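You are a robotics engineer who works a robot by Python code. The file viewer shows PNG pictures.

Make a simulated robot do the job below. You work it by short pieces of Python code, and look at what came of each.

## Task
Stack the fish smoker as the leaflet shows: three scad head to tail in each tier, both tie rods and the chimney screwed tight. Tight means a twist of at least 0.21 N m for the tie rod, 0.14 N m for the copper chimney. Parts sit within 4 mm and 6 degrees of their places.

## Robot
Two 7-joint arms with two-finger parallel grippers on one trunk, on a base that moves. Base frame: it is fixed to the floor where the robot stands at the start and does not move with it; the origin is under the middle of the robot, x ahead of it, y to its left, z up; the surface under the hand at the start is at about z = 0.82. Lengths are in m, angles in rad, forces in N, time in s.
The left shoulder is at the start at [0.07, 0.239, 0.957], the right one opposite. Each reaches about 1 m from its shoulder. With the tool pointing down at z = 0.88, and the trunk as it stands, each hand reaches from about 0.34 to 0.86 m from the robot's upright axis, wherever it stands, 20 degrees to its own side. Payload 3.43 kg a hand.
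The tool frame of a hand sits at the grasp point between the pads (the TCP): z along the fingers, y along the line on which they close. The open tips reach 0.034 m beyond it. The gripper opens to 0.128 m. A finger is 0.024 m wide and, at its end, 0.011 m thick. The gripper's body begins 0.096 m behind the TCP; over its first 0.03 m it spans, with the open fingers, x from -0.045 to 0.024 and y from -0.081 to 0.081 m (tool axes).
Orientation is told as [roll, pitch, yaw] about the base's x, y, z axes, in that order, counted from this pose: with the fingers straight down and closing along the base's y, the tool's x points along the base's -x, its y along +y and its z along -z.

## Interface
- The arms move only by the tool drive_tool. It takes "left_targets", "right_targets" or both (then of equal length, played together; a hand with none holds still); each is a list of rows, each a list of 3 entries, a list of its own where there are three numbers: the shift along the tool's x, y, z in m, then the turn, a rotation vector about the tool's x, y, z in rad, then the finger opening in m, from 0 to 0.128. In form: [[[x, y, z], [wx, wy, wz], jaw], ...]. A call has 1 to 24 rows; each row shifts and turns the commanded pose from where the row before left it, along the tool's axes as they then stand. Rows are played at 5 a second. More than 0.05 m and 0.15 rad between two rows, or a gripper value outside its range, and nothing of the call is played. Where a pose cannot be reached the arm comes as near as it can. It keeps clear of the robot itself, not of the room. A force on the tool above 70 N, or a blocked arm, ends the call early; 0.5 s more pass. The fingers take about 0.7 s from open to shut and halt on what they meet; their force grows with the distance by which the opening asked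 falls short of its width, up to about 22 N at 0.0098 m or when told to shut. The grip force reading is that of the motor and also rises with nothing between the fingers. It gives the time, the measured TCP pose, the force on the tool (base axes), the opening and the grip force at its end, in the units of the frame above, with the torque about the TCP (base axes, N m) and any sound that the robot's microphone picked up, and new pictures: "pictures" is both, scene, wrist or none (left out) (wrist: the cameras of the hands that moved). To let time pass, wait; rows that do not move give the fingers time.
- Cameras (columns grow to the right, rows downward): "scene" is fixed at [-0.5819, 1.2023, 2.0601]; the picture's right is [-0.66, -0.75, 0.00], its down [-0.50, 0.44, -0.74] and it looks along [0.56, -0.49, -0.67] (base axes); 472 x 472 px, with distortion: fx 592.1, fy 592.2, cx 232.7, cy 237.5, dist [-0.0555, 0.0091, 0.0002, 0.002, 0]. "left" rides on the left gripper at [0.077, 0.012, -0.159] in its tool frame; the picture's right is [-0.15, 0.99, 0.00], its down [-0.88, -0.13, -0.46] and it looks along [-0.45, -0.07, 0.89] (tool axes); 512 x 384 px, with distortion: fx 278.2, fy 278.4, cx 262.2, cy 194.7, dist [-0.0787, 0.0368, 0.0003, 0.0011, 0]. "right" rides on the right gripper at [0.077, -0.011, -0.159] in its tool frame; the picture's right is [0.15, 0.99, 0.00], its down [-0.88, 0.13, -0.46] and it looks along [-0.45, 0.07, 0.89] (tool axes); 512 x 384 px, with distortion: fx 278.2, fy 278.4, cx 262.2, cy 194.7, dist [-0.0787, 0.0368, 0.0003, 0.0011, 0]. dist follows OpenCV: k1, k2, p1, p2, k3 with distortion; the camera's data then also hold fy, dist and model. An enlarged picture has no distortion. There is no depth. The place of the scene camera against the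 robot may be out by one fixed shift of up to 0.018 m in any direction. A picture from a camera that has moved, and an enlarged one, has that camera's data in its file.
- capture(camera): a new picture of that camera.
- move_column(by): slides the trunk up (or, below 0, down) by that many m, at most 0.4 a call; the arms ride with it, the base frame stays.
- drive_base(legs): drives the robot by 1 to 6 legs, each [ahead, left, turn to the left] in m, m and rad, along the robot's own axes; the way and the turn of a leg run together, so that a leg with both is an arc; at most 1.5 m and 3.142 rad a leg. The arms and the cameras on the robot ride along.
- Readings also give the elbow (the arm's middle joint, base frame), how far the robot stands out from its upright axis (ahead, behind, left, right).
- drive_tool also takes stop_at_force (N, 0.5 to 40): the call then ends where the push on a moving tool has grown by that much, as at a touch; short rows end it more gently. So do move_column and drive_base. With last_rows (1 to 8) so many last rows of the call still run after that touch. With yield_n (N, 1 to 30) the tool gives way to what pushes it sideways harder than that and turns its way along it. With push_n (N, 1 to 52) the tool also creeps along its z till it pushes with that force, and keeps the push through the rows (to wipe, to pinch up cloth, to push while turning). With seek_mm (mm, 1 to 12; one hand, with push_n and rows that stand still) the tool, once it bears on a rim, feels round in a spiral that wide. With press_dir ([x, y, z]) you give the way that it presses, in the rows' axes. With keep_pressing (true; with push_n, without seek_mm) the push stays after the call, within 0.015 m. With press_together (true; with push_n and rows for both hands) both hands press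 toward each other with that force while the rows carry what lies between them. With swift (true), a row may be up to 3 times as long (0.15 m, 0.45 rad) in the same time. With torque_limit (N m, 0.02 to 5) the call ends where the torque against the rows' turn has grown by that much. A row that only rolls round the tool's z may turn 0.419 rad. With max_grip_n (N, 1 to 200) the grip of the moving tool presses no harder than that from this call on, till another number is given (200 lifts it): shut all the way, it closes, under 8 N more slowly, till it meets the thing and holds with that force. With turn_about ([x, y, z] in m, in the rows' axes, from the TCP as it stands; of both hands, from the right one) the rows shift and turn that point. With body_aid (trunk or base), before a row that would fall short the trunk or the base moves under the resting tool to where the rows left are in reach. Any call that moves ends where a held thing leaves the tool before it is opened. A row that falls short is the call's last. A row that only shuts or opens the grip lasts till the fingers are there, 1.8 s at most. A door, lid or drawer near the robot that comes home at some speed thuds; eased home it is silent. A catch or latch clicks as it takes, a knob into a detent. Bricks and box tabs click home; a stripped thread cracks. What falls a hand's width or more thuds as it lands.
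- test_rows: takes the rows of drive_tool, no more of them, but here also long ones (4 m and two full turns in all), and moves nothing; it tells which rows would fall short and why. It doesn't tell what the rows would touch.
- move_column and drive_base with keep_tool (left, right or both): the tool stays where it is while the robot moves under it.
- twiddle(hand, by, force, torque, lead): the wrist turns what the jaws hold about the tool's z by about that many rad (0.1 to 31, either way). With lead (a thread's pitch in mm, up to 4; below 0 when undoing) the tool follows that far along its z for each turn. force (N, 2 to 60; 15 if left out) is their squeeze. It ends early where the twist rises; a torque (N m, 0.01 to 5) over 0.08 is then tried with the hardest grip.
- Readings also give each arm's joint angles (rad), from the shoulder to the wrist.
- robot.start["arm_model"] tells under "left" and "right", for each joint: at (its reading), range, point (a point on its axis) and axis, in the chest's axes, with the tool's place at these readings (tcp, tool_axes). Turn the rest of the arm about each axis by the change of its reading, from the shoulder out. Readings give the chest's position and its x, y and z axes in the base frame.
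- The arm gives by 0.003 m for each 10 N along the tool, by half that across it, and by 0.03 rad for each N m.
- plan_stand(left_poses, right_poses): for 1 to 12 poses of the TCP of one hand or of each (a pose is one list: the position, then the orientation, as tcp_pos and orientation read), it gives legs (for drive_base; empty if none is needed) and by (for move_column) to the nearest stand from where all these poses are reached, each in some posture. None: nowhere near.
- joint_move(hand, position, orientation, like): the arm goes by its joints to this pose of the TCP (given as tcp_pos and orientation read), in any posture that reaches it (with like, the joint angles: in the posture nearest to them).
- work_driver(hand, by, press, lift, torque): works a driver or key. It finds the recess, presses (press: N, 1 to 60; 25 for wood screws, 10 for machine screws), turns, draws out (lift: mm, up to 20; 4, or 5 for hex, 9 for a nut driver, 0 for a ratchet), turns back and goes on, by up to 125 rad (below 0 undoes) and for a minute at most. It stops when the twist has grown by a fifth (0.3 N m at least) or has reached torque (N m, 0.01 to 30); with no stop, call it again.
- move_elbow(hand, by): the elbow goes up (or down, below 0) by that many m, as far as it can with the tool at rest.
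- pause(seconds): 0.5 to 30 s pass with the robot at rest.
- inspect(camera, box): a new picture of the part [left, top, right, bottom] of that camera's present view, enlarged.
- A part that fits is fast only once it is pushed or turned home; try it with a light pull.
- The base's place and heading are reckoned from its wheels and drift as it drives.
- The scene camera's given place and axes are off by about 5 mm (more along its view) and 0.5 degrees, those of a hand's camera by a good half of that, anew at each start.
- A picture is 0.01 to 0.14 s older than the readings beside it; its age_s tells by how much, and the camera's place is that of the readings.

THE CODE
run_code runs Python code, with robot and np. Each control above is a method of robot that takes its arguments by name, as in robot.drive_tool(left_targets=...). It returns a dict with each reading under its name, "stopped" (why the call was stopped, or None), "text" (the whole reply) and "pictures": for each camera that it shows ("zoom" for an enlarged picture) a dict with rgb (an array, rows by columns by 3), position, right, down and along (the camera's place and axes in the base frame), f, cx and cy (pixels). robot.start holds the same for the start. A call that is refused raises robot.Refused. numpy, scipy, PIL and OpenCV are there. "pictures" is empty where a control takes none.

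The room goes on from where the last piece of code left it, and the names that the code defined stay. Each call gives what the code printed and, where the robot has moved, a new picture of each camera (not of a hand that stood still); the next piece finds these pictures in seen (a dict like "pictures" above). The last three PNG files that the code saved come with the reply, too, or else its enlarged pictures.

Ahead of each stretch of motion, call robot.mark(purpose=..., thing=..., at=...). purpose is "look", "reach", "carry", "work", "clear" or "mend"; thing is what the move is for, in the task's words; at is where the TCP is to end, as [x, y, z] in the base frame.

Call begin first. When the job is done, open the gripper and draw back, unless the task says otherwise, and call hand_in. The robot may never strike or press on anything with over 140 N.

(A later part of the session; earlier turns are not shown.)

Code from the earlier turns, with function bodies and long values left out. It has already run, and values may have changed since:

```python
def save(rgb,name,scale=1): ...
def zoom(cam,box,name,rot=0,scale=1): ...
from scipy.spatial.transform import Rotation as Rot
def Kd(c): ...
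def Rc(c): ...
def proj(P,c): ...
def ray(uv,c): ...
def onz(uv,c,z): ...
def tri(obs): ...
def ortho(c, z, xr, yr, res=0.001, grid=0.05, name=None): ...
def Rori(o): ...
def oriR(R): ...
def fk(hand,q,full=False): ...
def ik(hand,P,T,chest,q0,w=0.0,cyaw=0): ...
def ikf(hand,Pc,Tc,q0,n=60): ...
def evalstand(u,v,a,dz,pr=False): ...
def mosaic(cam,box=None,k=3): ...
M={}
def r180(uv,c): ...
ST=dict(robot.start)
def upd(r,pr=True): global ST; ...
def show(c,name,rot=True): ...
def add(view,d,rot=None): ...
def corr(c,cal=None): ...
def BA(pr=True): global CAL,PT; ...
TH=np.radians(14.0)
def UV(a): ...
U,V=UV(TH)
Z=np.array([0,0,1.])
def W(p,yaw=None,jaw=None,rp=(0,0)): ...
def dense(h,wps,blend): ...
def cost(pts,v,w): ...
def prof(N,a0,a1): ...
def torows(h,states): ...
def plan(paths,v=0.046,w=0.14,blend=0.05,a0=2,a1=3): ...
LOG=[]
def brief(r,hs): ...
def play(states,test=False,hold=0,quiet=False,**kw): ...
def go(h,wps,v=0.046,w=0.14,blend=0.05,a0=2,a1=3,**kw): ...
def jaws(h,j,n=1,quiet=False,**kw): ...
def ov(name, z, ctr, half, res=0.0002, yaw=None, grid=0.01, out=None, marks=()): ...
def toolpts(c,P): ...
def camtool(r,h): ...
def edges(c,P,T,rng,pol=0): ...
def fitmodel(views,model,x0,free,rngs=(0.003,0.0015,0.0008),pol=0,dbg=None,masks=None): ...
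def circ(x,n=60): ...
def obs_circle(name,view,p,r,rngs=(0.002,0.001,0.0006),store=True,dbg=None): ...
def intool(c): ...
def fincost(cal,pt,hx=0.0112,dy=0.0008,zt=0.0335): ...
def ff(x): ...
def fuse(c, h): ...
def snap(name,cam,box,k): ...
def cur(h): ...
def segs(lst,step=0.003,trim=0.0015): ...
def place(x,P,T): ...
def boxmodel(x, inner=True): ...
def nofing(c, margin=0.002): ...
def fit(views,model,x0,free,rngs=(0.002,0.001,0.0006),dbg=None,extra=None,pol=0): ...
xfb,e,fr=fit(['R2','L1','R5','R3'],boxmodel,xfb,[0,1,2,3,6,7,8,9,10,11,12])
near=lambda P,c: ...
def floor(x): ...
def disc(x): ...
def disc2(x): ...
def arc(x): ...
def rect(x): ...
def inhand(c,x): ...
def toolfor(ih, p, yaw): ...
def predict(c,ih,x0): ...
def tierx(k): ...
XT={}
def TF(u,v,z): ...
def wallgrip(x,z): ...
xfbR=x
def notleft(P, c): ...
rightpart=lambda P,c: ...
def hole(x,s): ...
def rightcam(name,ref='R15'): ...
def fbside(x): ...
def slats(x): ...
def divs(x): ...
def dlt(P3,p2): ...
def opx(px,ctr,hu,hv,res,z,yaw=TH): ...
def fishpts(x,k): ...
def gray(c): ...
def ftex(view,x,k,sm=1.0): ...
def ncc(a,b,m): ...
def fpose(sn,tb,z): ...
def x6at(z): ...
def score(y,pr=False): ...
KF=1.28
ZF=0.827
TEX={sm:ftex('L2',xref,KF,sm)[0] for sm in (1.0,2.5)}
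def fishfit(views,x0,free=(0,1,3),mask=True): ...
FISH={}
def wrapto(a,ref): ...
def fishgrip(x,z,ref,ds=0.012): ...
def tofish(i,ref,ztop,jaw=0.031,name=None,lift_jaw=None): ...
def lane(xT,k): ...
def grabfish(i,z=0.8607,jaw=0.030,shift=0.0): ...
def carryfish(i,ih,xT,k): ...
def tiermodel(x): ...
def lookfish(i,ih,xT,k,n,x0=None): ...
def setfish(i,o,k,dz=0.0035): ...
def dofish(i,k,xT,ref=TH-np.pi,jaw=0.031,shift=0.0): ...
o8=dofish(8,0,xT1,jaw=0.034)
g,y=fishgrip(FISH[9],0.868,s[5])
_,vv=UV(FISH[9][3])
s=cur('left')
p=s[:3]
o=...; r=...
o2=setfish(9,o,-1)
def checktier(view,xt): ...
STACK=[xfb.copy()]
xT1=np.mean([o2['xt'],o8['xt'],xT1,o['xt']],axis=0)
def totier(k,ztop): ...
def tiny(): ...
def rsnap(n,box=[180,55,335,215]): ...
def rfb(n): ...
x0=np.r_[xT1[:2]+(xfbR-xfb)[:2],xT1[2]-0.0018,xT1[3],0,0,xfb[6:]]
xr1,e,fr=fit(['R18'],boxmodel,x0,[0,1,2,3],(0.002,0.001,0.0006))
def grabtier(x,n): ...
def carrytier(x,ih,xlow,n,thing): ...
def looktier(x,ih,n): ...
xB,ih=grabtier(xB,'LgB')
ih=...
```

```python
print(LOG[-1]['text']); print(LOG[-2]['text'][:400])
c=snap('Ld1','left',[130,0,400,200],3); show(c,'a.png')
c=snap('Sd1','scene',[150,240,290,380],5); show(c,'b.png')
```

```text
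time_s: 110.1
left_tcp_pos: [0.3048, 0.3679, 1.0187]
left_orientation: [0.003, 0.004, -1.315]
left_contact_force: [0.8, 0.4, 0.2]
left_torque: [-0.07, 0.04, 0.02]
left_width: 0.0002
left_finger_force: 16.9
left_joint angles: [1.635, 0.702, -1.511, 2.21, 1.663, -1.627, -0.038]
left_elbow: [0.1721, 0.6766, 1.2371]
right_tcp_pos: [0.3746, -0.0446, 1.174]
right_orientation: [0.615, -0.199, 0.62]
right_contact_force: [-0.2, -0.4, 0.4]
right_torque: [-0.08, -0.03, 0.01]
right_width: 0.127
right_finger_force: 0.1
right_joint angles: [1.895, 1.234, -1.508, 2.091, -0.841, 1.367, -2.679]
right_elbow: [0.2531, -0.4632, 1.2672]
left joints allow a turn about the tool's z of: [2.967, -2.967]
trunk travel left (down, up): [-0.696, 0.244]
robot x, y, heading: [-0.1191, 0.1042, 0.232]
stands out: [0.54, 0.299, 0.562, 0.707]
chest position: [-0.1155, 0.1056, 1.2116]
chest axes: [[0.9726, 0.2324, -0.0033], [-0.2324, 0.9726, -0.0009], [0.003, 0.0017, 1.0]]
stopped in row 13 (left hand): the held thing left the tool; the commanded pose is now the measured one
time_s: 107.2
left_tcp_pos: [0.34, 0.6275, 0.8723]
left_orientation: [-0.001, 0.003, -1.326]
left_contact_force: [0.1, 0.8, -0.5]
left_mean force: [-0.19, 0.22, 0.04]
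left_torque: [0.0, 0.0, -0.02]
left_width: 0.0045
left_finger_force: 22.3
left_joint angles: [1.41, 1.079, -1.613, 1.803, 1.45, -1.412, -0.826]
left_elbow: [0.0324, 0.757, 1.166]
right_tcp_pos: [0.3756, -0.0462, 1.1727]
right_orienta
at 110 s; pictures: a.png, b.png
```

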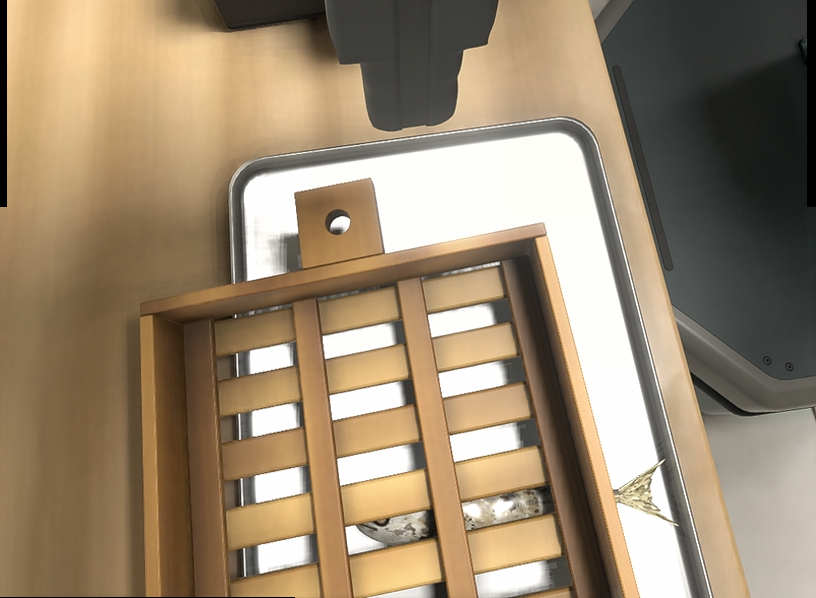

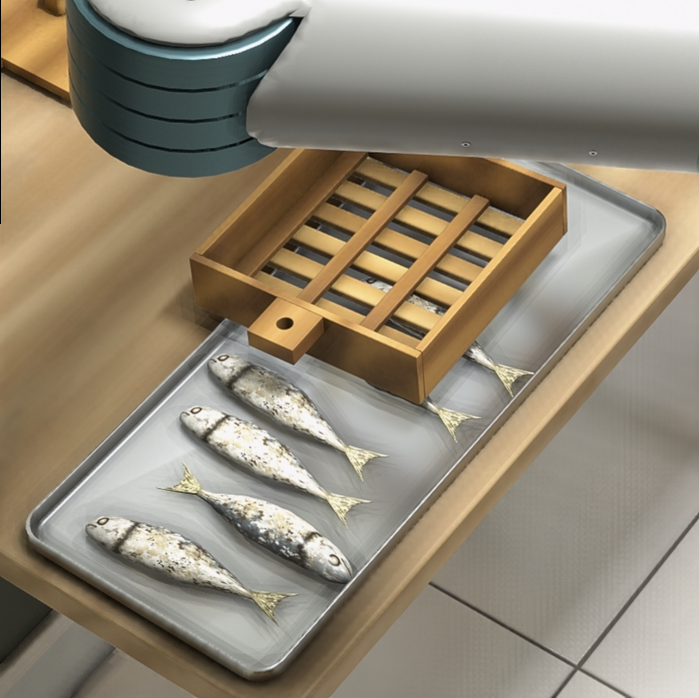

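```python
c=snap('Rd1','right',[270,100,380,210],5)
cL,cS,cR=corr(M['Ld1']),corr(M['Sd1']),corr(M['RhB'])
pr,e1=tri([(r180((338,222),cL),cL),(r180((179,260),cR),cR)]); pfr,e2=tri([(r180((140,303),cL),cL),(r180((245,143),cR),cR)]); pnr,e3=tri([(r180((545,224),cL),cL),((567,187),cS),(r180((72,378),cR),cR)])
print(pr,e1,pfr,e2,pnr,e3)
du=pfr-pnr; yaw=np.arctan2(du[1],du[0]); u_,v_=UV(yaw); c0=(pfr+pnr)/2+v_*0.0773
x0=np.r_[c0,yaw,0,-np.arcsin(du[2]/np.linalg.norm(du)),xfb[6:]]; print(x0[:6])
xd,e,fr=fit(['Ld1'],tiermodel,x0,[0,1,2,3,4,5],(0.003,0.0015,0.001,0.0006)); print('L',xd[:6].round(4),e,fr)
xd2,e,fr=fit(['Ld1','Sd1'],boxmodel,xd,[0,1,2,3,4,5],(0.003,0.0015,0.001,0.0007),dbg='a.png'); print('LS',xd2[:6].round(4),e,fr)
```

```text
[0.33085893 0.38237741 0.87400793] [0.0008843874066967924, 0.0008843874066968339] [0.39877455 0.41821914 0.86966126] [0.00036474105923317855, 0.00036474105923324355] [0.25423863 0.37544449 0.87789441] [0.0016298235169845926, 0.0006261674812976014, 0.0012905748325979687]
[0.30457051 0.470954   0.87377783 0.28773231 0.         0.05456667]
L [0.3039 0.4714 0.8795 0.2858 0.0158 0.0664] 0.25372709679335836 0.9846153846153847
LS [0.3039 0.4716 0.8788 0.2832 0.0046 0.0615] 0.31431845838668854 0.9509536784741145
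at 110 s; pictures: a.png
```

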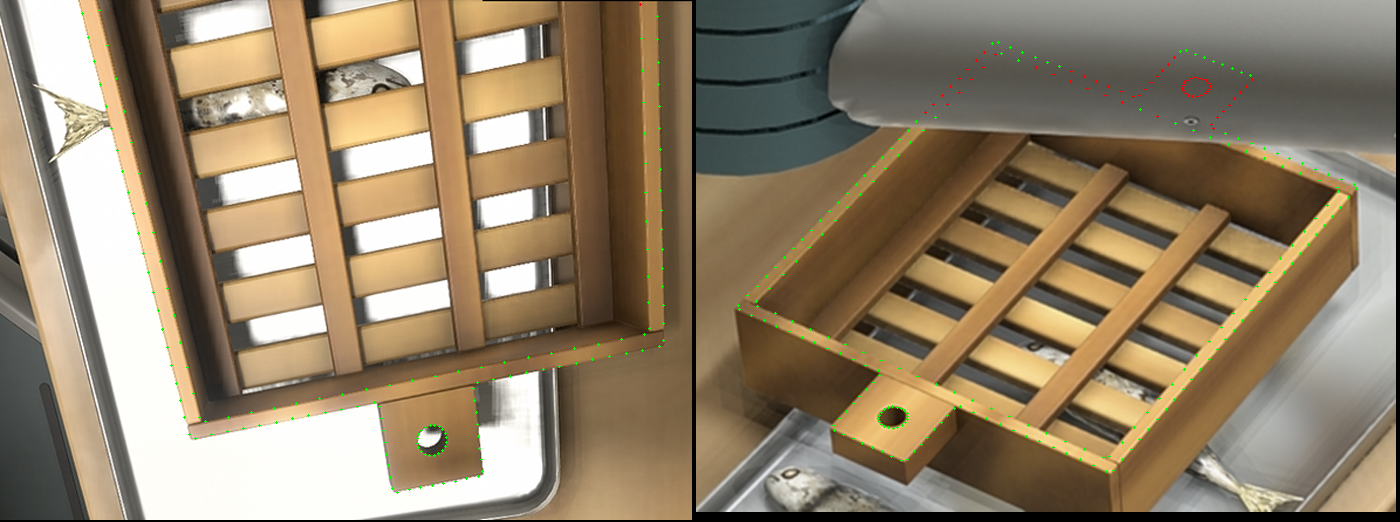

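```python
RIH=np.array([[0,1,0],[1,0,0],[0,0,-1.]])
def tierR(x): return Rot.from_euler('z',x[3]).as_matrix()@Rot.from_rotvec([x[4],x[5],0]).as_matrix()
def wallpose(x,depth):
    R=tierR(x)@RIH.T; return x[:3]-R@np.array([0,0.0727,depth]),oriR(R)
xd=(xd+xd2)/2; g,o=wallpose(xd,0.0065); g1,_=wallpose(xd,0.052)
robot.mark(purpose='mend',thing='second tier',at=g.tolist())
st=plan({'left':[W(g1+Z*0.05,o[2],0.026,rp=o[:2]),W(g1,o[2],0.026,rp=o[:2])]},blend=0.04,a1=4); st['left'][:,6]=0.026
r=play(st)
c=snap('Ld2','left',[130,0,512,255],3); xd,e,fr=fit(['Ld2'],tiermodel,xd,[0,1,2,3,4,5],(0.002,0.001,0.0006)); print(xd[:6].round(4),e,fr); show(c,'a.png')
```

```text
t=111.7 stopped=None
 left p=[0.239, 0.4513, 0.9347] o=[-0.06, 0.012, -1.289] F=[-0.5, 0.3, 0.1] T=[-0.02, 0.04, -0.03] w=0.0265 g=0.1 q=[1.47, 0.97, -1.57, 2.33, 1.52, -1.57, -0.17] elb=[0.07, 0.74, 1.18]
 left joints allow a turn about the tool's z of: [2.793, -3.142]
[0.3036 0.472  0.8793 0.2853 0.0117 0.0634] 0.3712012908925593 0.8996138996138996
at 112 s; pictures: scene, left, a.png
```

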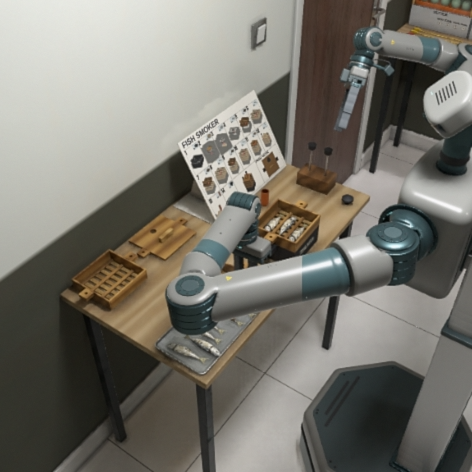

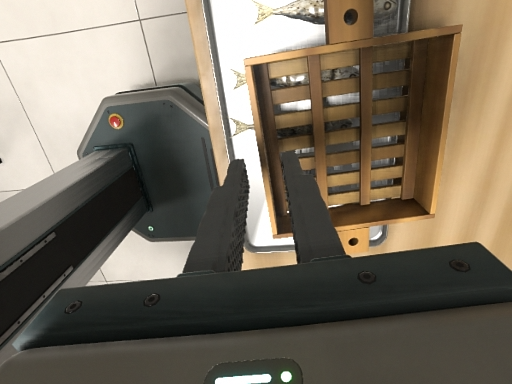

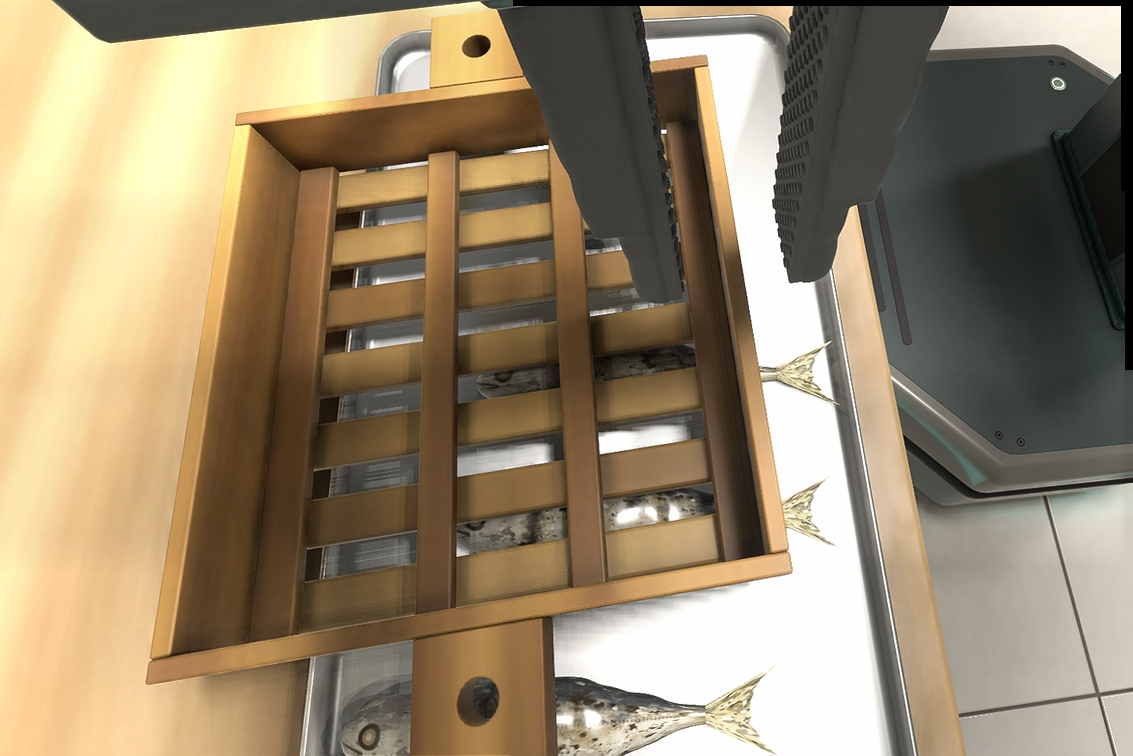

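```python
g,o=wallpose(xd,0.0063); g1,_=wallpose(xd,0.03)
r=go('left',[W(g1,o[2],0.024,rp=o[:2]),W(g,o[2],rp=o[:2])],v=0.014,blend=0.01,a0=1,a1=3,quiet=True)
r=jaws('left',0.0,n=2,max_grip_n=200)
c=snap('Ld3','left',[170,0,512,255],3); x,e,fr=fit(['Ld3'],tiermodel,xd,[0,1,2,3,4,5],(0.003,0.0015,0.0007)); ih=inhand(c,x); print(x[:6].round(4),e,fr,ih)
if 0.003<ST['left_width']<0.006:
    p0=cur('left')[:3]; tg,o=toolfor(ih,[xT1[0],xT1[1]-0.0003,xT1[2]+0.037+0.014],0.270); zs=tg[2]+0.018
    robot.mark(purpose='carry',thing='second tier',at=[tg[0],tg[1],tg[2]-0.014])
    st=plan({'left':[W([p0[0],p0[1],zs],o[2],0.0,rp=o[:2]),W([tg[0],tg[1],zs],o[2],rp=o[:2]),W(tg,o[2],rp=o[:2])]},v=0.026,blend=[0.05,0.015],a0=3,a1=4); print(len(st['left']),np.abs(st['left'][:,6]).max())
    r=play(st)
    if not r['stopped']: xl,xr,ih=looktier(x,ih,'hB')
```

```text
t=114.0 stopped=None
 left p=[0.2337, 0.4506, 0.8914] o=[-0.065, 0.014, -1.287] F=[-0.4, 1.0, -0.1] T=[-0.05, -0.03, 0.04] w=0.0046 g=21.9 q=[1.38, 0.97, -1.61, 2.31, 1.42, -1.52, -0.17] elb=[0.07, 0.74, 1.16]
 left joints allow a turn about the tool's z of: [2.793, -3.142]
[0.3035 0.4703 0.8799 0.2838 0.0079 0.0666] 0.4571566284875828 0.7595628415300546 (array([-0.00060208,  0.07271253,  0.00640495]), array([[-0.00154042,  0.99998543,  0.00517313],
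       [ 0.99999513,  0.00152634,  0.00272342],
       [ 0.00271548,  0.0051773 , -0.99998291]]))
19 0.0
t=118.9 stopped=None
 left p=[0.2819, 0.173, 0.9857] o=[-0.005, 0.003, -1.295] F=[-0.2, 0.2, -1.7] T=[0.01, 0.09, 0.0] w=0.0046 g=22.0 q=[1.57, 0.22, -1.54, 2.16, 1.58, -1.6, 0.41] elb=[0.29, 0.51, 1.22]
 left joints allow a turn about the tool's z of: [3.316, -2.618]
left  [ 0.3517  0.1923  0.9778  0.2744 -0.0014  0.0074] 0.37 0.79
right [0.3524 0.1923 0.9754 0.274  0.0039 0.0062] 0.25 1.0 fb [0.3526 0.1896]
at 119 s; pictures: scene, left, a.png
```

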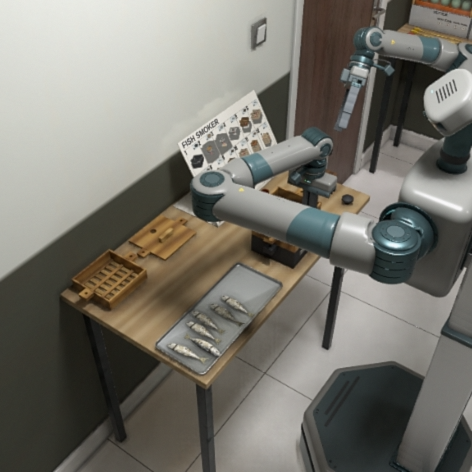

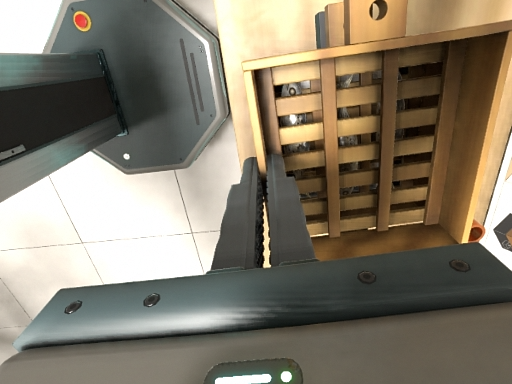

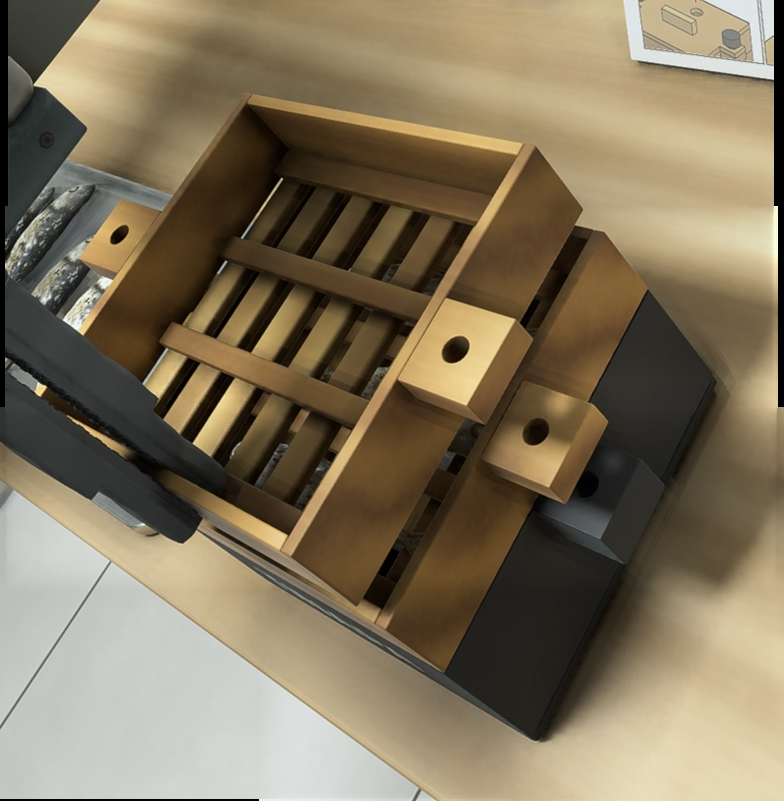

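```python
def lowertier(x,ih,xl,dxy,yaw,zseat,n,force=5):
    tg,o=toolfor(ih,[xl[0]+dxy[0],xl[1]+dxy[1],zseat+0.008],yaw)
    r=go('left',[W(tg,o[2],rp=o[:2]),W(tg-Z*0.013,o[2],rp=o[:2])],v=0.003,blend=0.0015,a0=1,a1=1,stop_at_force=force)
    return looktier(x,ih,n)
xl,xr,ih=lowertier(x,ih,xl,(0.0006,-0.0021),0.2700,xT1[2]+0.037,'sB')
```

```text
t=121.0 stopped=stopped in row 7 (left hand): the force on the tool changed by as much as was asked; the commanded pose now lies on the row's line, as far along as the tool got
 left p=[0.2826, 0.1719, 0.973] o=[0.006, 0.005, -1.3] F=[0.1, -0.5, 0.1] T=[-0.17, 0.09, 0.0] w=0.0046 g=22.2 q=[1.55, 0.22, -1.56, 2.16, 1.55, -1.59, 0.41] elb=[0.29, 0.51, 1.2]
 left joints allow a turn about the tool's z of: [3.316, -2.618] | stopped in row 7 (left hand): the force on the tool changed by as much as was asked; the commanded pose now lies on the row's line, as far along as the tool got
left  [ 0.3531  0.1898  0.9655  0.2688 -0.002  -0.0017] 0.37 0.82
right [ 0.3528  0.1893  0.9634  0.2676  0.0025 -0.0032] 0.23 1.0 fb [0.3524 0.1899]
at 121 s; pictures: scene, left, a.png
```

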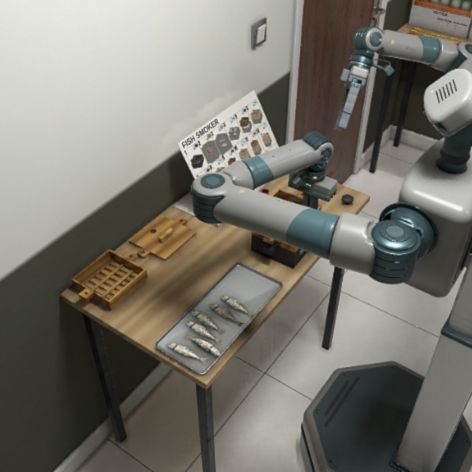

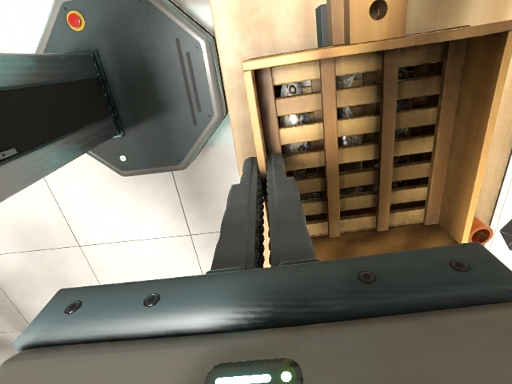

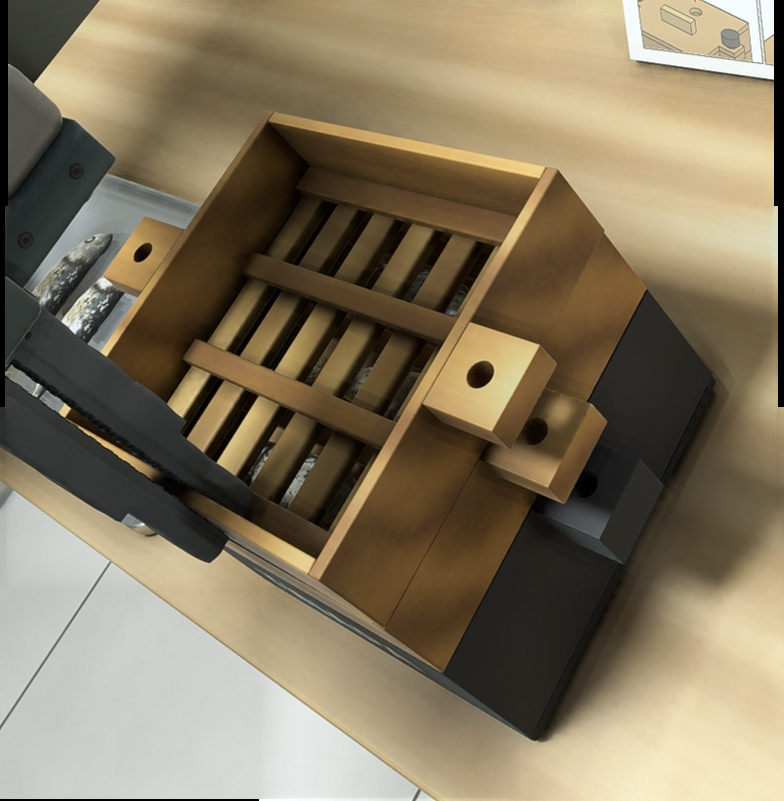

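```python
xT2=xl.copy(); xT2[4:6]=0
c=snap('S2','scene',[160,275,270,370],6)
ov('S2',0.829,TF(0.0,0.40,0),(0.09,0.17),0.0003,TH,grid=0.01,out='a.png')
for i in (1,2,3,4,5,6):
    best=None
    for du in (-0.004,0,0.004):
        for dv in (-0.004,0,0.004):
            x0=FISH[i].copy(); x0[:3]+=U*du+V*dv; b,ok=ftex('S2',x0,KF,2.5); n=ncc(TEX[2.5],b,ok)
            if best is None or n>best[0]: best=(n,x0)
    x,sc=fishfit(['S2'],best[1]); d=(x-FISH[i])[:3]; print(i,'du %.1f dv %.1f dyaw %.1f ncc %.2f'%(d@U*1000,d@V*1000,np.degrees(x[3]-FISH[i][3]),sc))
```

```text
1 du -0.6 dv 1.4 dyaw -0.1 ncc 0.66
2 du -0.6 dv 1.0 dyaw -0.4 ncc 0.71
3 du -0.6 dv 1.2 dyaw -0.2 ncc 0.67
4 du -0.7 dv 1.3 dyaw -0.2 ncc 0.64
5 du 5.3 dv 1.0 dyaw -3.9 ncc 0.12
6 du -4.6 dv -7.7 dyaw 0.2 ncc 0.28
at 121 s; pictures: a.png
```

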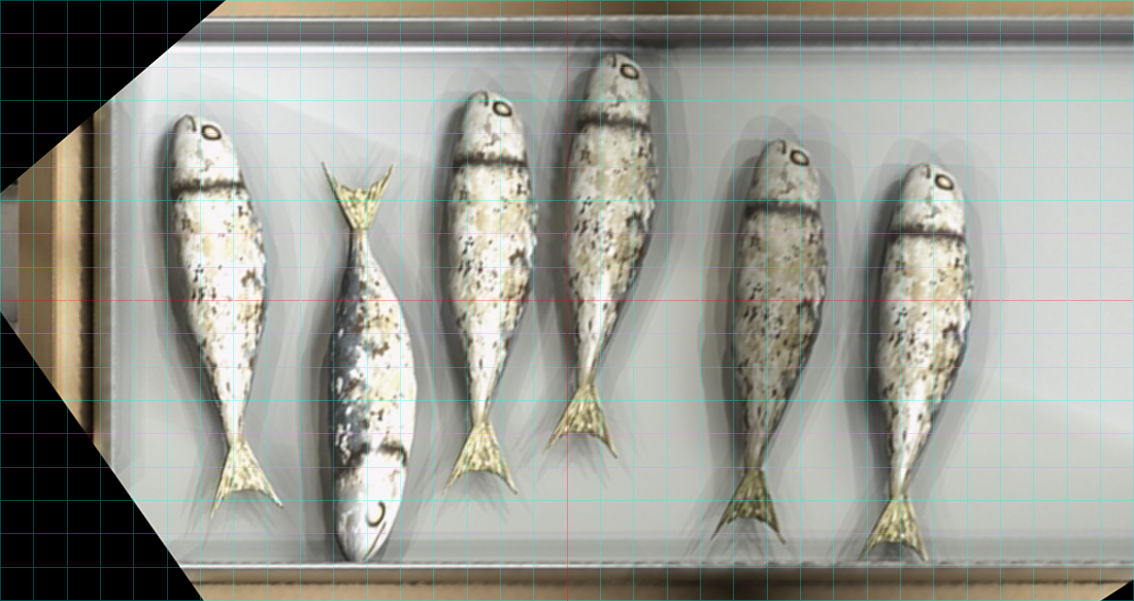

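```python
cS=corr(M['S2'])['position']
for i,(a,b) in {5:((781,139),(756,470)),6:((927,163),(902,496))}.items():
    pp=[opx(q,TF(0,0.40,0),0.09,0.17,0.0003,0.829) for q in (a,b)]; pp=[cS+(p-cS)*(ZF-cS[2])/(p[2]-cS[2]) for p in pp]
    x,sc=fishfit(['S2'],fpose(pp[0],pp[1],ZF)); x[:3]+=U*0.0013-V*0.002; print(i,x[:4].round(4),sc); FISH[i]=x
p0=cur('left')[:3]
robot.mark(purpose='clear',thing='second tier',at=[p0[0],p0[1],1.03])
r=jaws('left',0.022,quiet=True)
c=snap('L8','left',[170,0,512,255],3); xT2,e,fr=fit(['L8'],boxmodel,xT2,[0,1,2,3],(0.002,0.001,0.0006)); print('tier',xT2[:4],e,fr)
o6=dofish(6,1,xT2,jaw=0.034)
```

```text
5 [0.2513 0.514  0.827  0.1638] 0.6051248908042908
6 [0.2548 0.47   0.827  0.1724] 0.6064826846122742
tier [0.35245898 0.19090453 0.96525326 0.26867658] 0.4776378249226847 0.8129496402877698
t=125.6 stopped=None
 left p=[0.268, 0.4723, 0.8876] o=[0.005, 0.003, -2.969] F=[-0.7, 0.1, 0.4] T=[0.02, 0.01, 0.01] w=0.0334 g=0.1 q=[1.32, 0.99, -1.51, 2.24, 1.36, -1.53, -1.95] elb=[0.06, 0.74, 1.15]
 left joints allow a turn about the tool's z of: [1.047, -5.061]
fish 6 [0.2549 0.4682 0.827  0.1772] moved [ 0.1 -1.9] 0.3 ncc 0.95
t=128.9 stopped=None
 left p=[0.267, 0.4694, 0.8612] o=[-0.006, -0.003, -2.97] F=[0.3, -0.2, -0.3] T=[0.0, -0.01, 0.0] w=0.0235 g=6.6 q=[1.27, 0.97, -1.54, 2.23, 1.3, -1.51, -1.94] elb=[0.07, 0.74, 1.13]
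 left joints allow a turn about the tool's z of: [1.047, -5.061]
in hand [-0.0117  0.0005  0.0338] yaw 0.1 ncc 0.88
t=130.9 stopped=stopped in row 8 (left hand): the held thing left the tool; the commanded pose is now the measured one
 left p=[0.2885, 0.4239, 1.0276] o=[0.006, 0.004, -2.506] F=[-0.1, 0.7, 0.5] T=[-0.04, -0.04, 0.02] w=0.0009 g=0.0 q=[1.55, 0.85, -1.38, 2.24, 1.66, -1.71, -1.34] elb=[0.12, 0.72, 1.21]
 left joints allow a turn about the tool's z of: [1.571, -4.363] | stopped in row 8 (left hand): the held thing left the tool; the commanded pose is now the measured one
tier [0.3531 0.1894 0.9645 0.2715] 0.24 1.0 | fish off u -61.6 v 228.3 mm yaw -81.5 deg, z-top 0.0286 ncc 0.24
CHECK
at 131 s; pictures: scene, left, a.png
```

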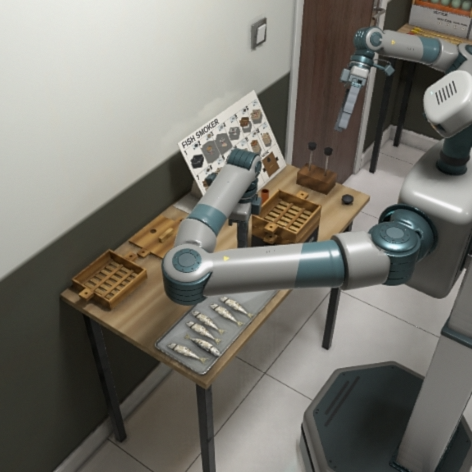

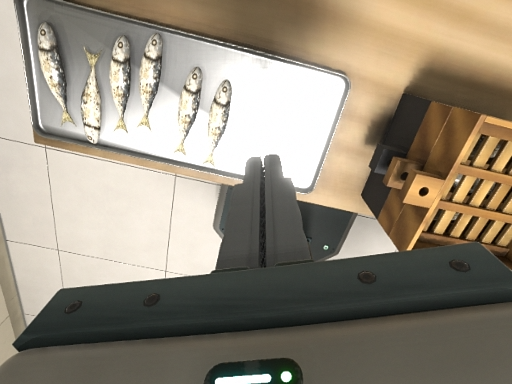

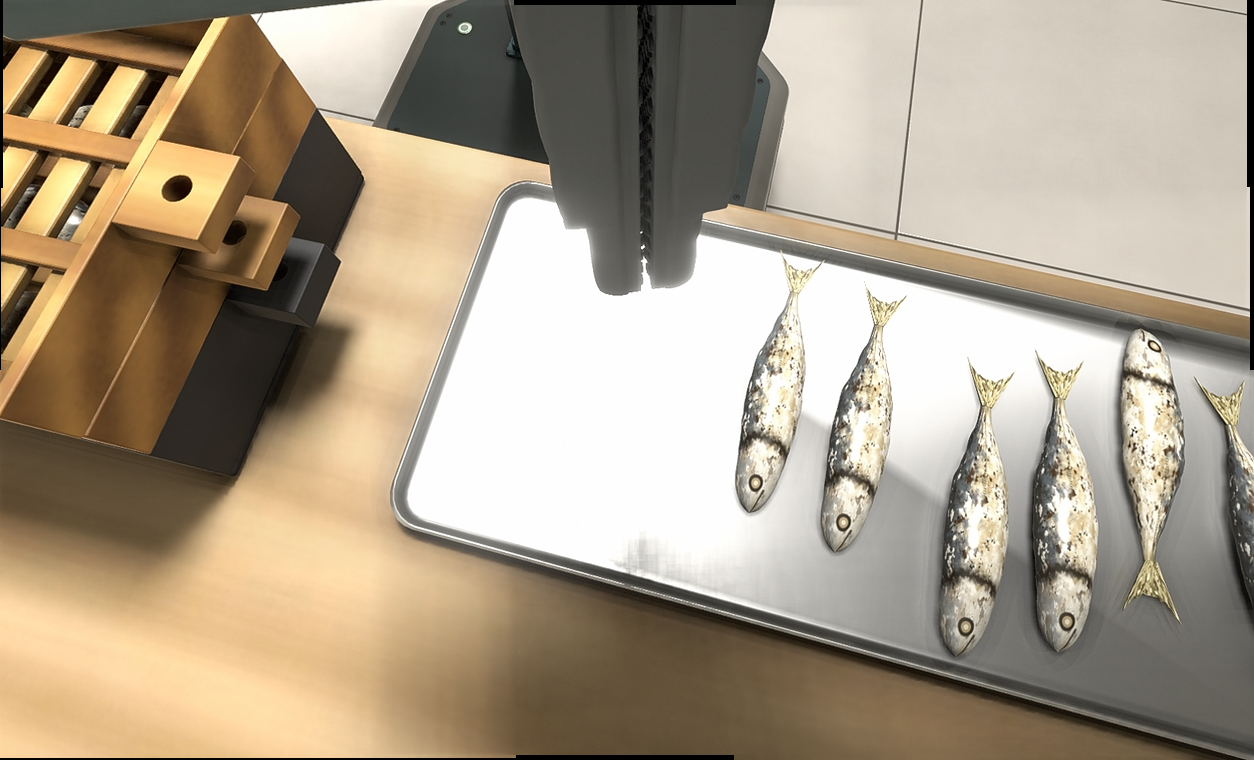

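```python
for l in LOG:
    if 'left_mean force' in l and l['time_s']>50: print(l['time_s'],l['left_tcp_pos'][2],l['left_width'],l['left_finger_force'],l['left_mean force'])
print([k for k in LOG[-1].keys() if 'sound' in k or 'micro' in k], LOG[-1]['text'][-200:])
c=corr(M['Lh6']); x0=fpose(onz(r180((752,513),c),c,ZF),onz(r180((795,292),c),c,ZF),ZF)
x,sc=fishfit(['Lh6'],x0); print(x[:4],FISH[6][:4],sc); FISH[6]=x
for i in (5,4,3,2):
    x,sc=fishfit(['Lh6'],FISH[i]); print(i,((x-FISH[i])[:2]*1000).round(1),round(sc,2)); 
    if sc>0.6: FISH[i]=x
# side outline of a fish, from the right camera's slanting view
c=robot.inspect(camera='right',box=[290,120,375,184])['pictures']['zoom']; save(np.ascontiguousarray(np.rot90(c['rgb'],2)),'a.png',2)
show(M['Lg6'],'b.png')
```

```text
55.8 0.8743 0.0046 22.2 [-0.22, 0.05, 0.26]
63.2 0.9375 0.0216 0.1 [-0.03, 0.01, -0.04]
69.7 0.8615 0.0238 7.2 [-0.13, 0.05, 0.75]
75.4 0.9319 0.0296 0.0 [0.0, 0.31, -0.23]
82.0 0.8619 0.0236 6.6 [-0.15, -0.08, 1.16]
87.2 0.9323 0.0296 0.1 [0.13, 0.09, -0.26]
95.3 0.8622 0.0237 7.1 [-0.02, 0.01, 0.06]
100.6 0.9315 0.0296 0.0 [-0.04, -0.02, 0.09]
107.2 0.8723 0.0045 22.3 [-0.19, 0.22, 0.04]
114.0 0.8914 0.0046 21.9 [0.2, -0.13, -0.37]
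121.5 0.9727 0.0214 0.1 [-0.24, 0.15, -0.28]
128.9 0.8612 0.0235 6.6 [-0.05, 0.1, 0.26]
[] .2124]
chest axes: [[0.9726, 0.2324, -0.0027], [-0.2324, 0.9726, -0.0007], [0.0024, 0.0013, 1.0]]
stopped in row 8 (left hand): the held thing left the tool; the commanded pose is now the measured one
[0.25463297 0.4733309  0.827      0.20989637] [0.25488947 0.46815519 0.827      0.17715128] 0.9694052934646606
5 [ 0.2 -1. ] 0.97
4 [ 0.9 -1.7] 0.9
3 [ 1.  -1.7] 0.85
2 [ 1.4 -1.9] 0.68
at 131 s; pictures: a.png, b.png
```

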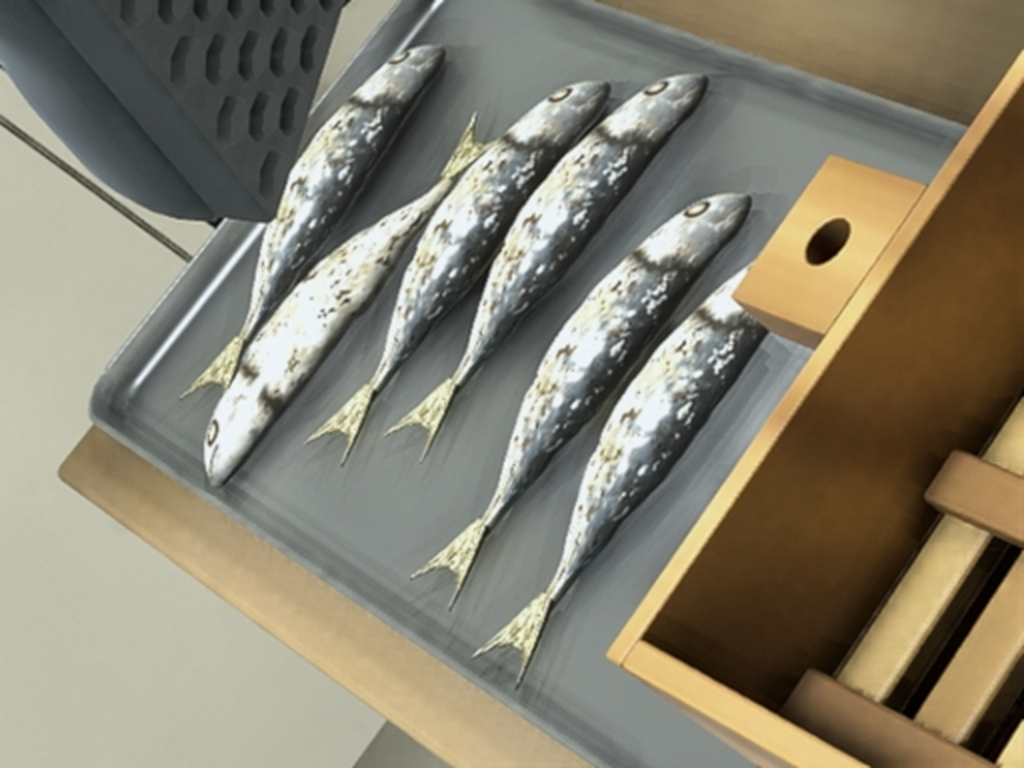

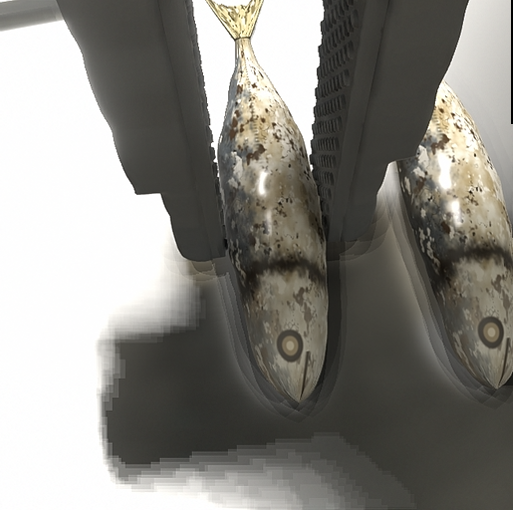

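```python
def grabfish(i,z=0.8575,jaw=0.030,shift=0.0):
    s=cur('left'); g,y=fishgrip(FISH[i],z,s[5]); g=g+V*shift
    r=go('left',[W([g[0],g[1],0.876],y,jaw),W(g,y)],v=0.005,blend=0.003,a0=1,a1=2,stop_at_force=3,quiet=True)
    print('down',r['left_tcp_pos'],r['left_contact_force'],r['stopped'] and 'touch')
    if r['stopped'] and r['left_tcp_pos'][2]>0.8615: return None
    r=jaws('left',0.0,max_grip_n=10,quiet=True); print('grip',r['left_tcp_pos'],r['left_width'],r['left_finger_force'],r.get('left_mean force'))
    n='Lg%d'%i; c=snap(n,'left',[200,70,340,240],3)
    x,sc=fishfit([n],FISH[i]); ih=inhand(c,x); print('in hand',ih[0].round(4),'yaw',np.degrees(np.arctan2(ih[1][1,0],ih[1][0,0])).round(1),'ncc',round(sc,2))
    return ih
def carryfish(i,ih,xT,k):
    hy=xT[3]+(np.pi/2 if k!=0 else -np.pi/2); L=lane(xT,k); tg,o=toolfor(ih,L,hy); y=wrapto(o[2],-1.3); tg[2]=xT[2]+0.016
    s=cur('left'); zs=xT[2]+0.034+0.028
    robot.mark(purpose='carry',thing='scad',at=[tg[0],tg[1],xT[2]+0.004])
    r=go('left',[W([s[0],s[1],zs],s[5]+(y-s[5])*0.2),W([tg[0],tg[1],zs],y),W(tg,y)],v=0.036,w=0.14,blend=[0.06,0.022],a0=4,a1=4,quiet=True)
    print('carried',r['left_tcp_pos'],r['left_width'],r['left_finger_force'],r['stopped'])
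    return lookfish(i,ih,xT,k,'Lh%d'%i)
s=cur('left'); g,y=fishgrip(FISH[6],0.886,TH-np.pi)
robot.mark(purpose='mend',thing='scad',at=[g[0],g[1],0.858])
st=plan({'left':[W([g[0],g[1],0.95],y,0.033),W(g,y)]},blend=0.04,a1=4); st['left'][:,6]=0.033; r=play(st,quiet=True)
c=snap('Lf6','left',[120,0,420,255],3); x,sc=fishfit(['Lf6'],FISH[6]); print(((x-FISH[6])[:2]*1000).round(1),sc); FISH[6]=x
ih=grabfish(6,jaw=0.031); tiny()
if ih is not None and 0.017<ST['left_width']<0.028:
    o=carryfish(6,ih,xT2,1); show(o['c'],'a.png')
```

```text
[ 1.3 -0.1] 0.9455393552780151
down [0.2677, 0.4747, 0.858] [0.4, -0.5, 0.7] None
grip [0.2677, 0.4746, 0.8581] 0.0237 7.9 [-0.12, -0.17, -0.03]
in hand [-0.0118  0.0004  0.0309] yaw 0.5 ncc 0.89
carried [0.3908, 0.2148, 0.9809] 0.0237 8.3 None
tier [0.3531 0.1907 0.9659 0.2702] 0.45 0.88 | fish off u 0.2 v -0.0 mm yaw -0.4 deg, z-top -0.0163 ncc 0.84
at 140 s; pictures: scene, left, z.png, a.png
```

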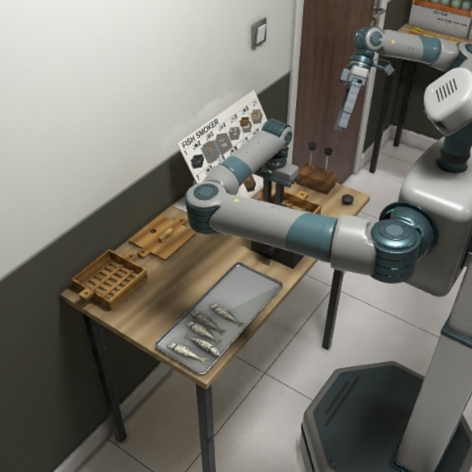

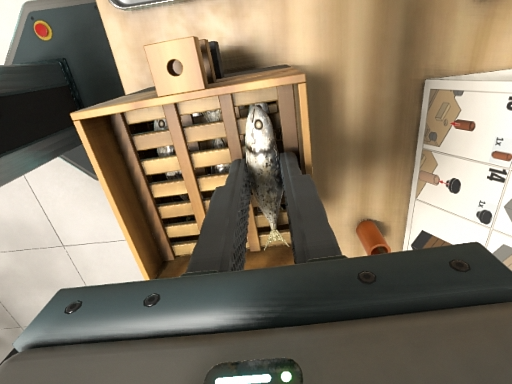

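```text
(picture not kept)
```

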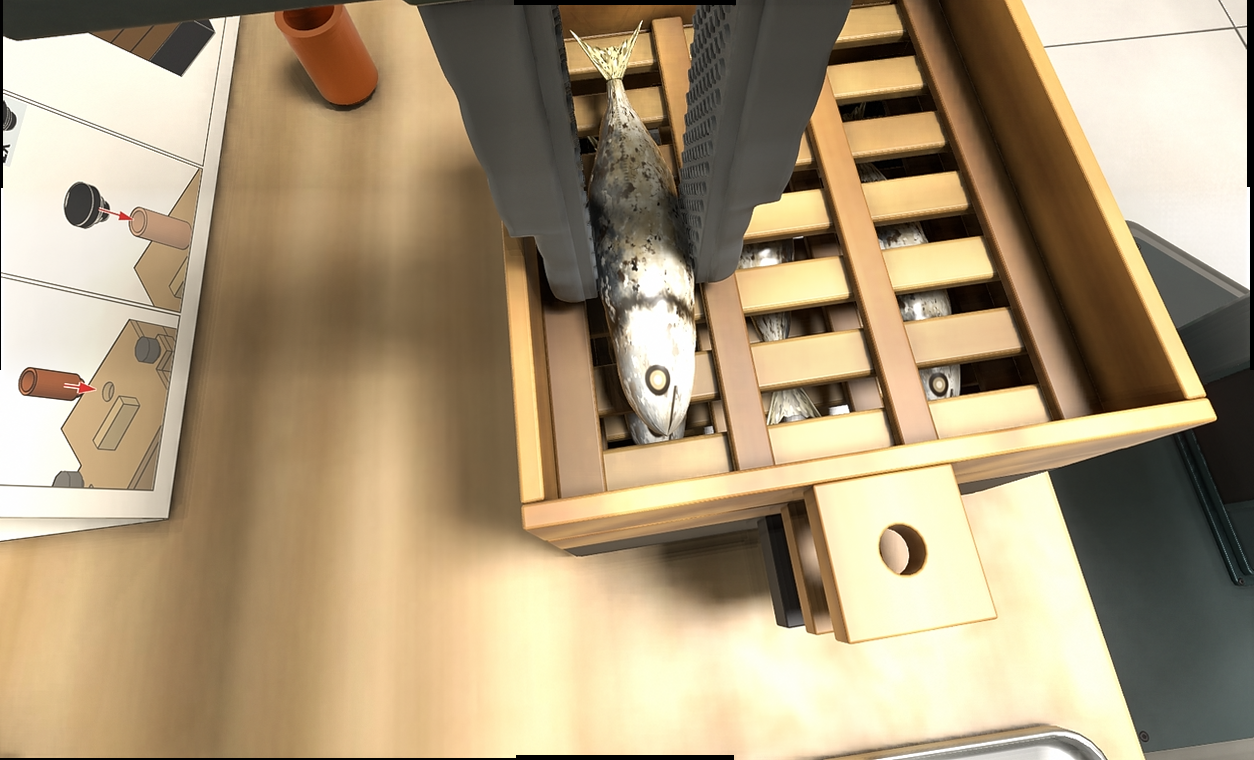

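```python
o2=setfish(6,o,1,dz=0.003)
if abs(o2['du'])<0.003 and abs(o2['dv'])<0.003 and o2['sc']>0.6:
    xT2=(xT2+o2['xt'])/2
    o5=dofish(5,0,xT2,ref=TH,jaw=0.034)
else: show(o2['c'],'a.png')
```

```text
down [0.3903, 0.2123, 0.9686] [0.0, 0.6, -0.5] None
w 0.0296 [0.0, -0.5, 0.3]
tier [0.354  0.1913 0.9644 0.2724] 0.45 0.83 | fish off u -0.6 v 0.5 mm yaw -0.1 deg, z-top -0.0317 ncc 0.77
t=146.6 stopped=None
 left p=[0.2622, 0.5156, 0.8862] o=[0.002, 0.007, 0.175] F=[0.3, 0.1, 0.0] T=[0.0, -0.02, 0.0] w=0.0330 g=0.1 q=[1.34, 1.08, -1.54, 2.21, 1.38, -1.5, 1.07] elb=[0.03, 0.76, 1.16]
 left joints allow a turn about the tool's z of: [4.014, -1.92]
fish 5 [0.2497 0.5127 0.827  0.1736] moved [-1.7 -0.2] 0.1 ncc 0.79
down [0.2608, 0.5154, 0.8597] [0.2, -0.3, 0.0] None
grip [0.2611, 0.5155, 0.8599] 0.0231 10.4 [0.1, -0.03, -0.37]
in hand [ 0.0114 -0.0001  0.0324] yaw -179.9 ncc 0.74
carried [0.3562, 0.1781, 0.9818] 0.023 10.6 None
tier [0.3548 0.1903 0.9649 0.2719] 0.62 0.74 | fish off u -2.3 v -1.2 mm yaw -0.1 deg, z-top -0.0163 ncc 0.70
down [0.3573, 0.1797, 0.9689] [0.5, -0.5, 0.2] None
w 0.0289 [0.2, 0.4, 0.4]
tier [0.3534 0.1904 0.9657 0.2715] 0.59 0.79 | fish off u 0.6 v 0.4 mm yaw -0.4 deg, z-top -0.0339 ncc 0.73
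at 156 s; pictures: scene, left, a.png
```

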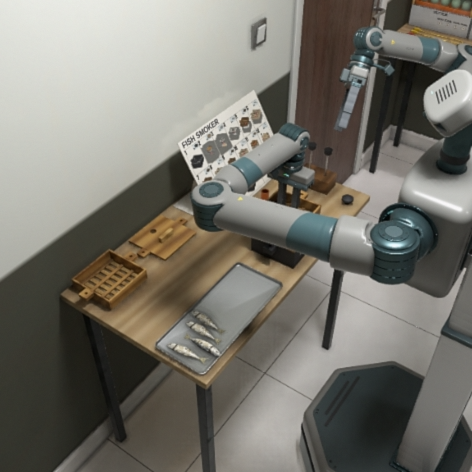

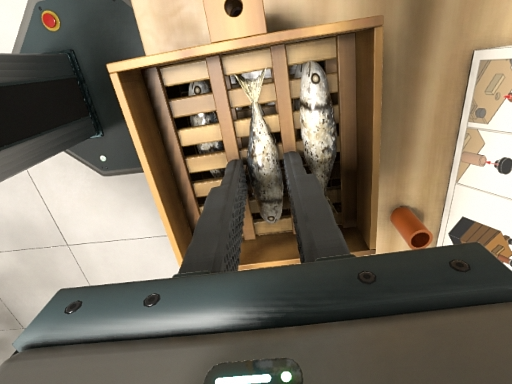

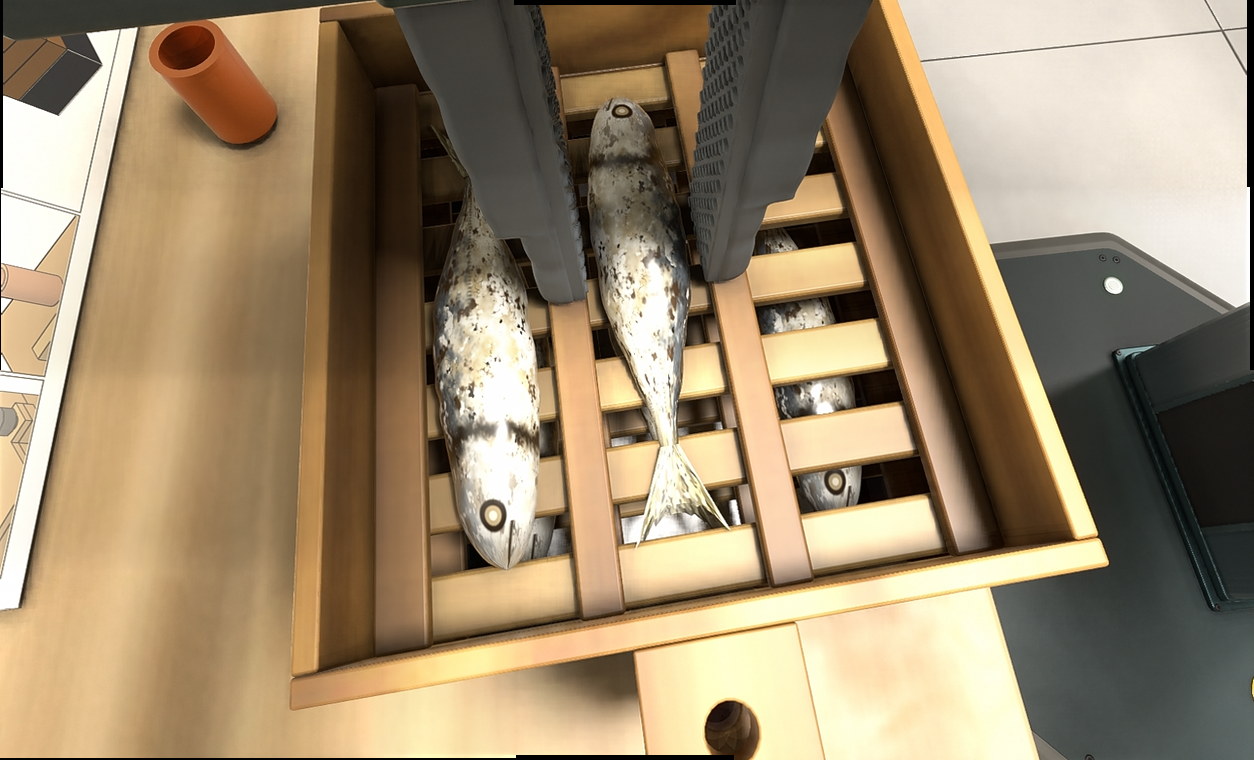

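```python
xT2=(xT2*2+o5['xt'])/3
o4=dofish(4,-1,xT2,jaw=0.029,shift=-0.001)
if o4 is not None and 'Lp4' in M: checktier('Lp4',o4['xt'])
```

```text
t=159.9 stopped=None
 left p=[0.2757, 0.5725, 0.8832] o=[-0.001, -0.003, -2.969] F=[0.0, 0.9, 0.0] T=[0.02, 0.01, -0.04] w=0.0289 g=0.2 q=[1.26, 1.14, -1.43, 2.09, 1.38, -1.51, -2.26] elb=[-0.0, 0.77, 1.15]
 left joints allow a turn about the tool's z of: [0.698, -5.236]
fish 4 [0.2639 0.5681 0.827  0.1729] moved [-0.2 -0. ] 0.0 ncc 0.94
down [0.2762, 0.5678, 0.8593] [0.4, 0.6, 0.1] None
grip [0.2763, 0.5687, 0.8599] 0.0237 6.4 [-0.04, 0.19, -0.18]
in hand [-0.0125  0.0001  0.0323] yaw 1.1 ncc 0.87
carried [0.308, 0.1918, 0.9795] 0.0232 10.2 None
tier [0.3539 0.1908 0.9649 0.2739] 0.49 0.69 | fish off u -1.0 v 0.2 mm yaw -0.4 deg, z-top -0.0177 ncc 0.83
down [0.3105, 0.1912, 0.9695] [0.6, 0.2, -0.7] None
w 0.029 [-1.2, -0.8, -0.5]
tier [0.3529 0.1906 0.965  0.2729] 0.66 0.67 | fish off u 0.2 v 0.3 mm yaw 0.1 deg, z-top -0.0332 ncc 0.84
lane 1 u 0.1 v -0.2 yaw 1.2 ncc 0.70
lane 0 u 0.3 v 0.0 yaw 0.0 ncc 0.64
lane -1 u 0.2 v 0.1 yaw 0.1 ncc 0.85
at 169 s; pictures: scene, left, a.png
```

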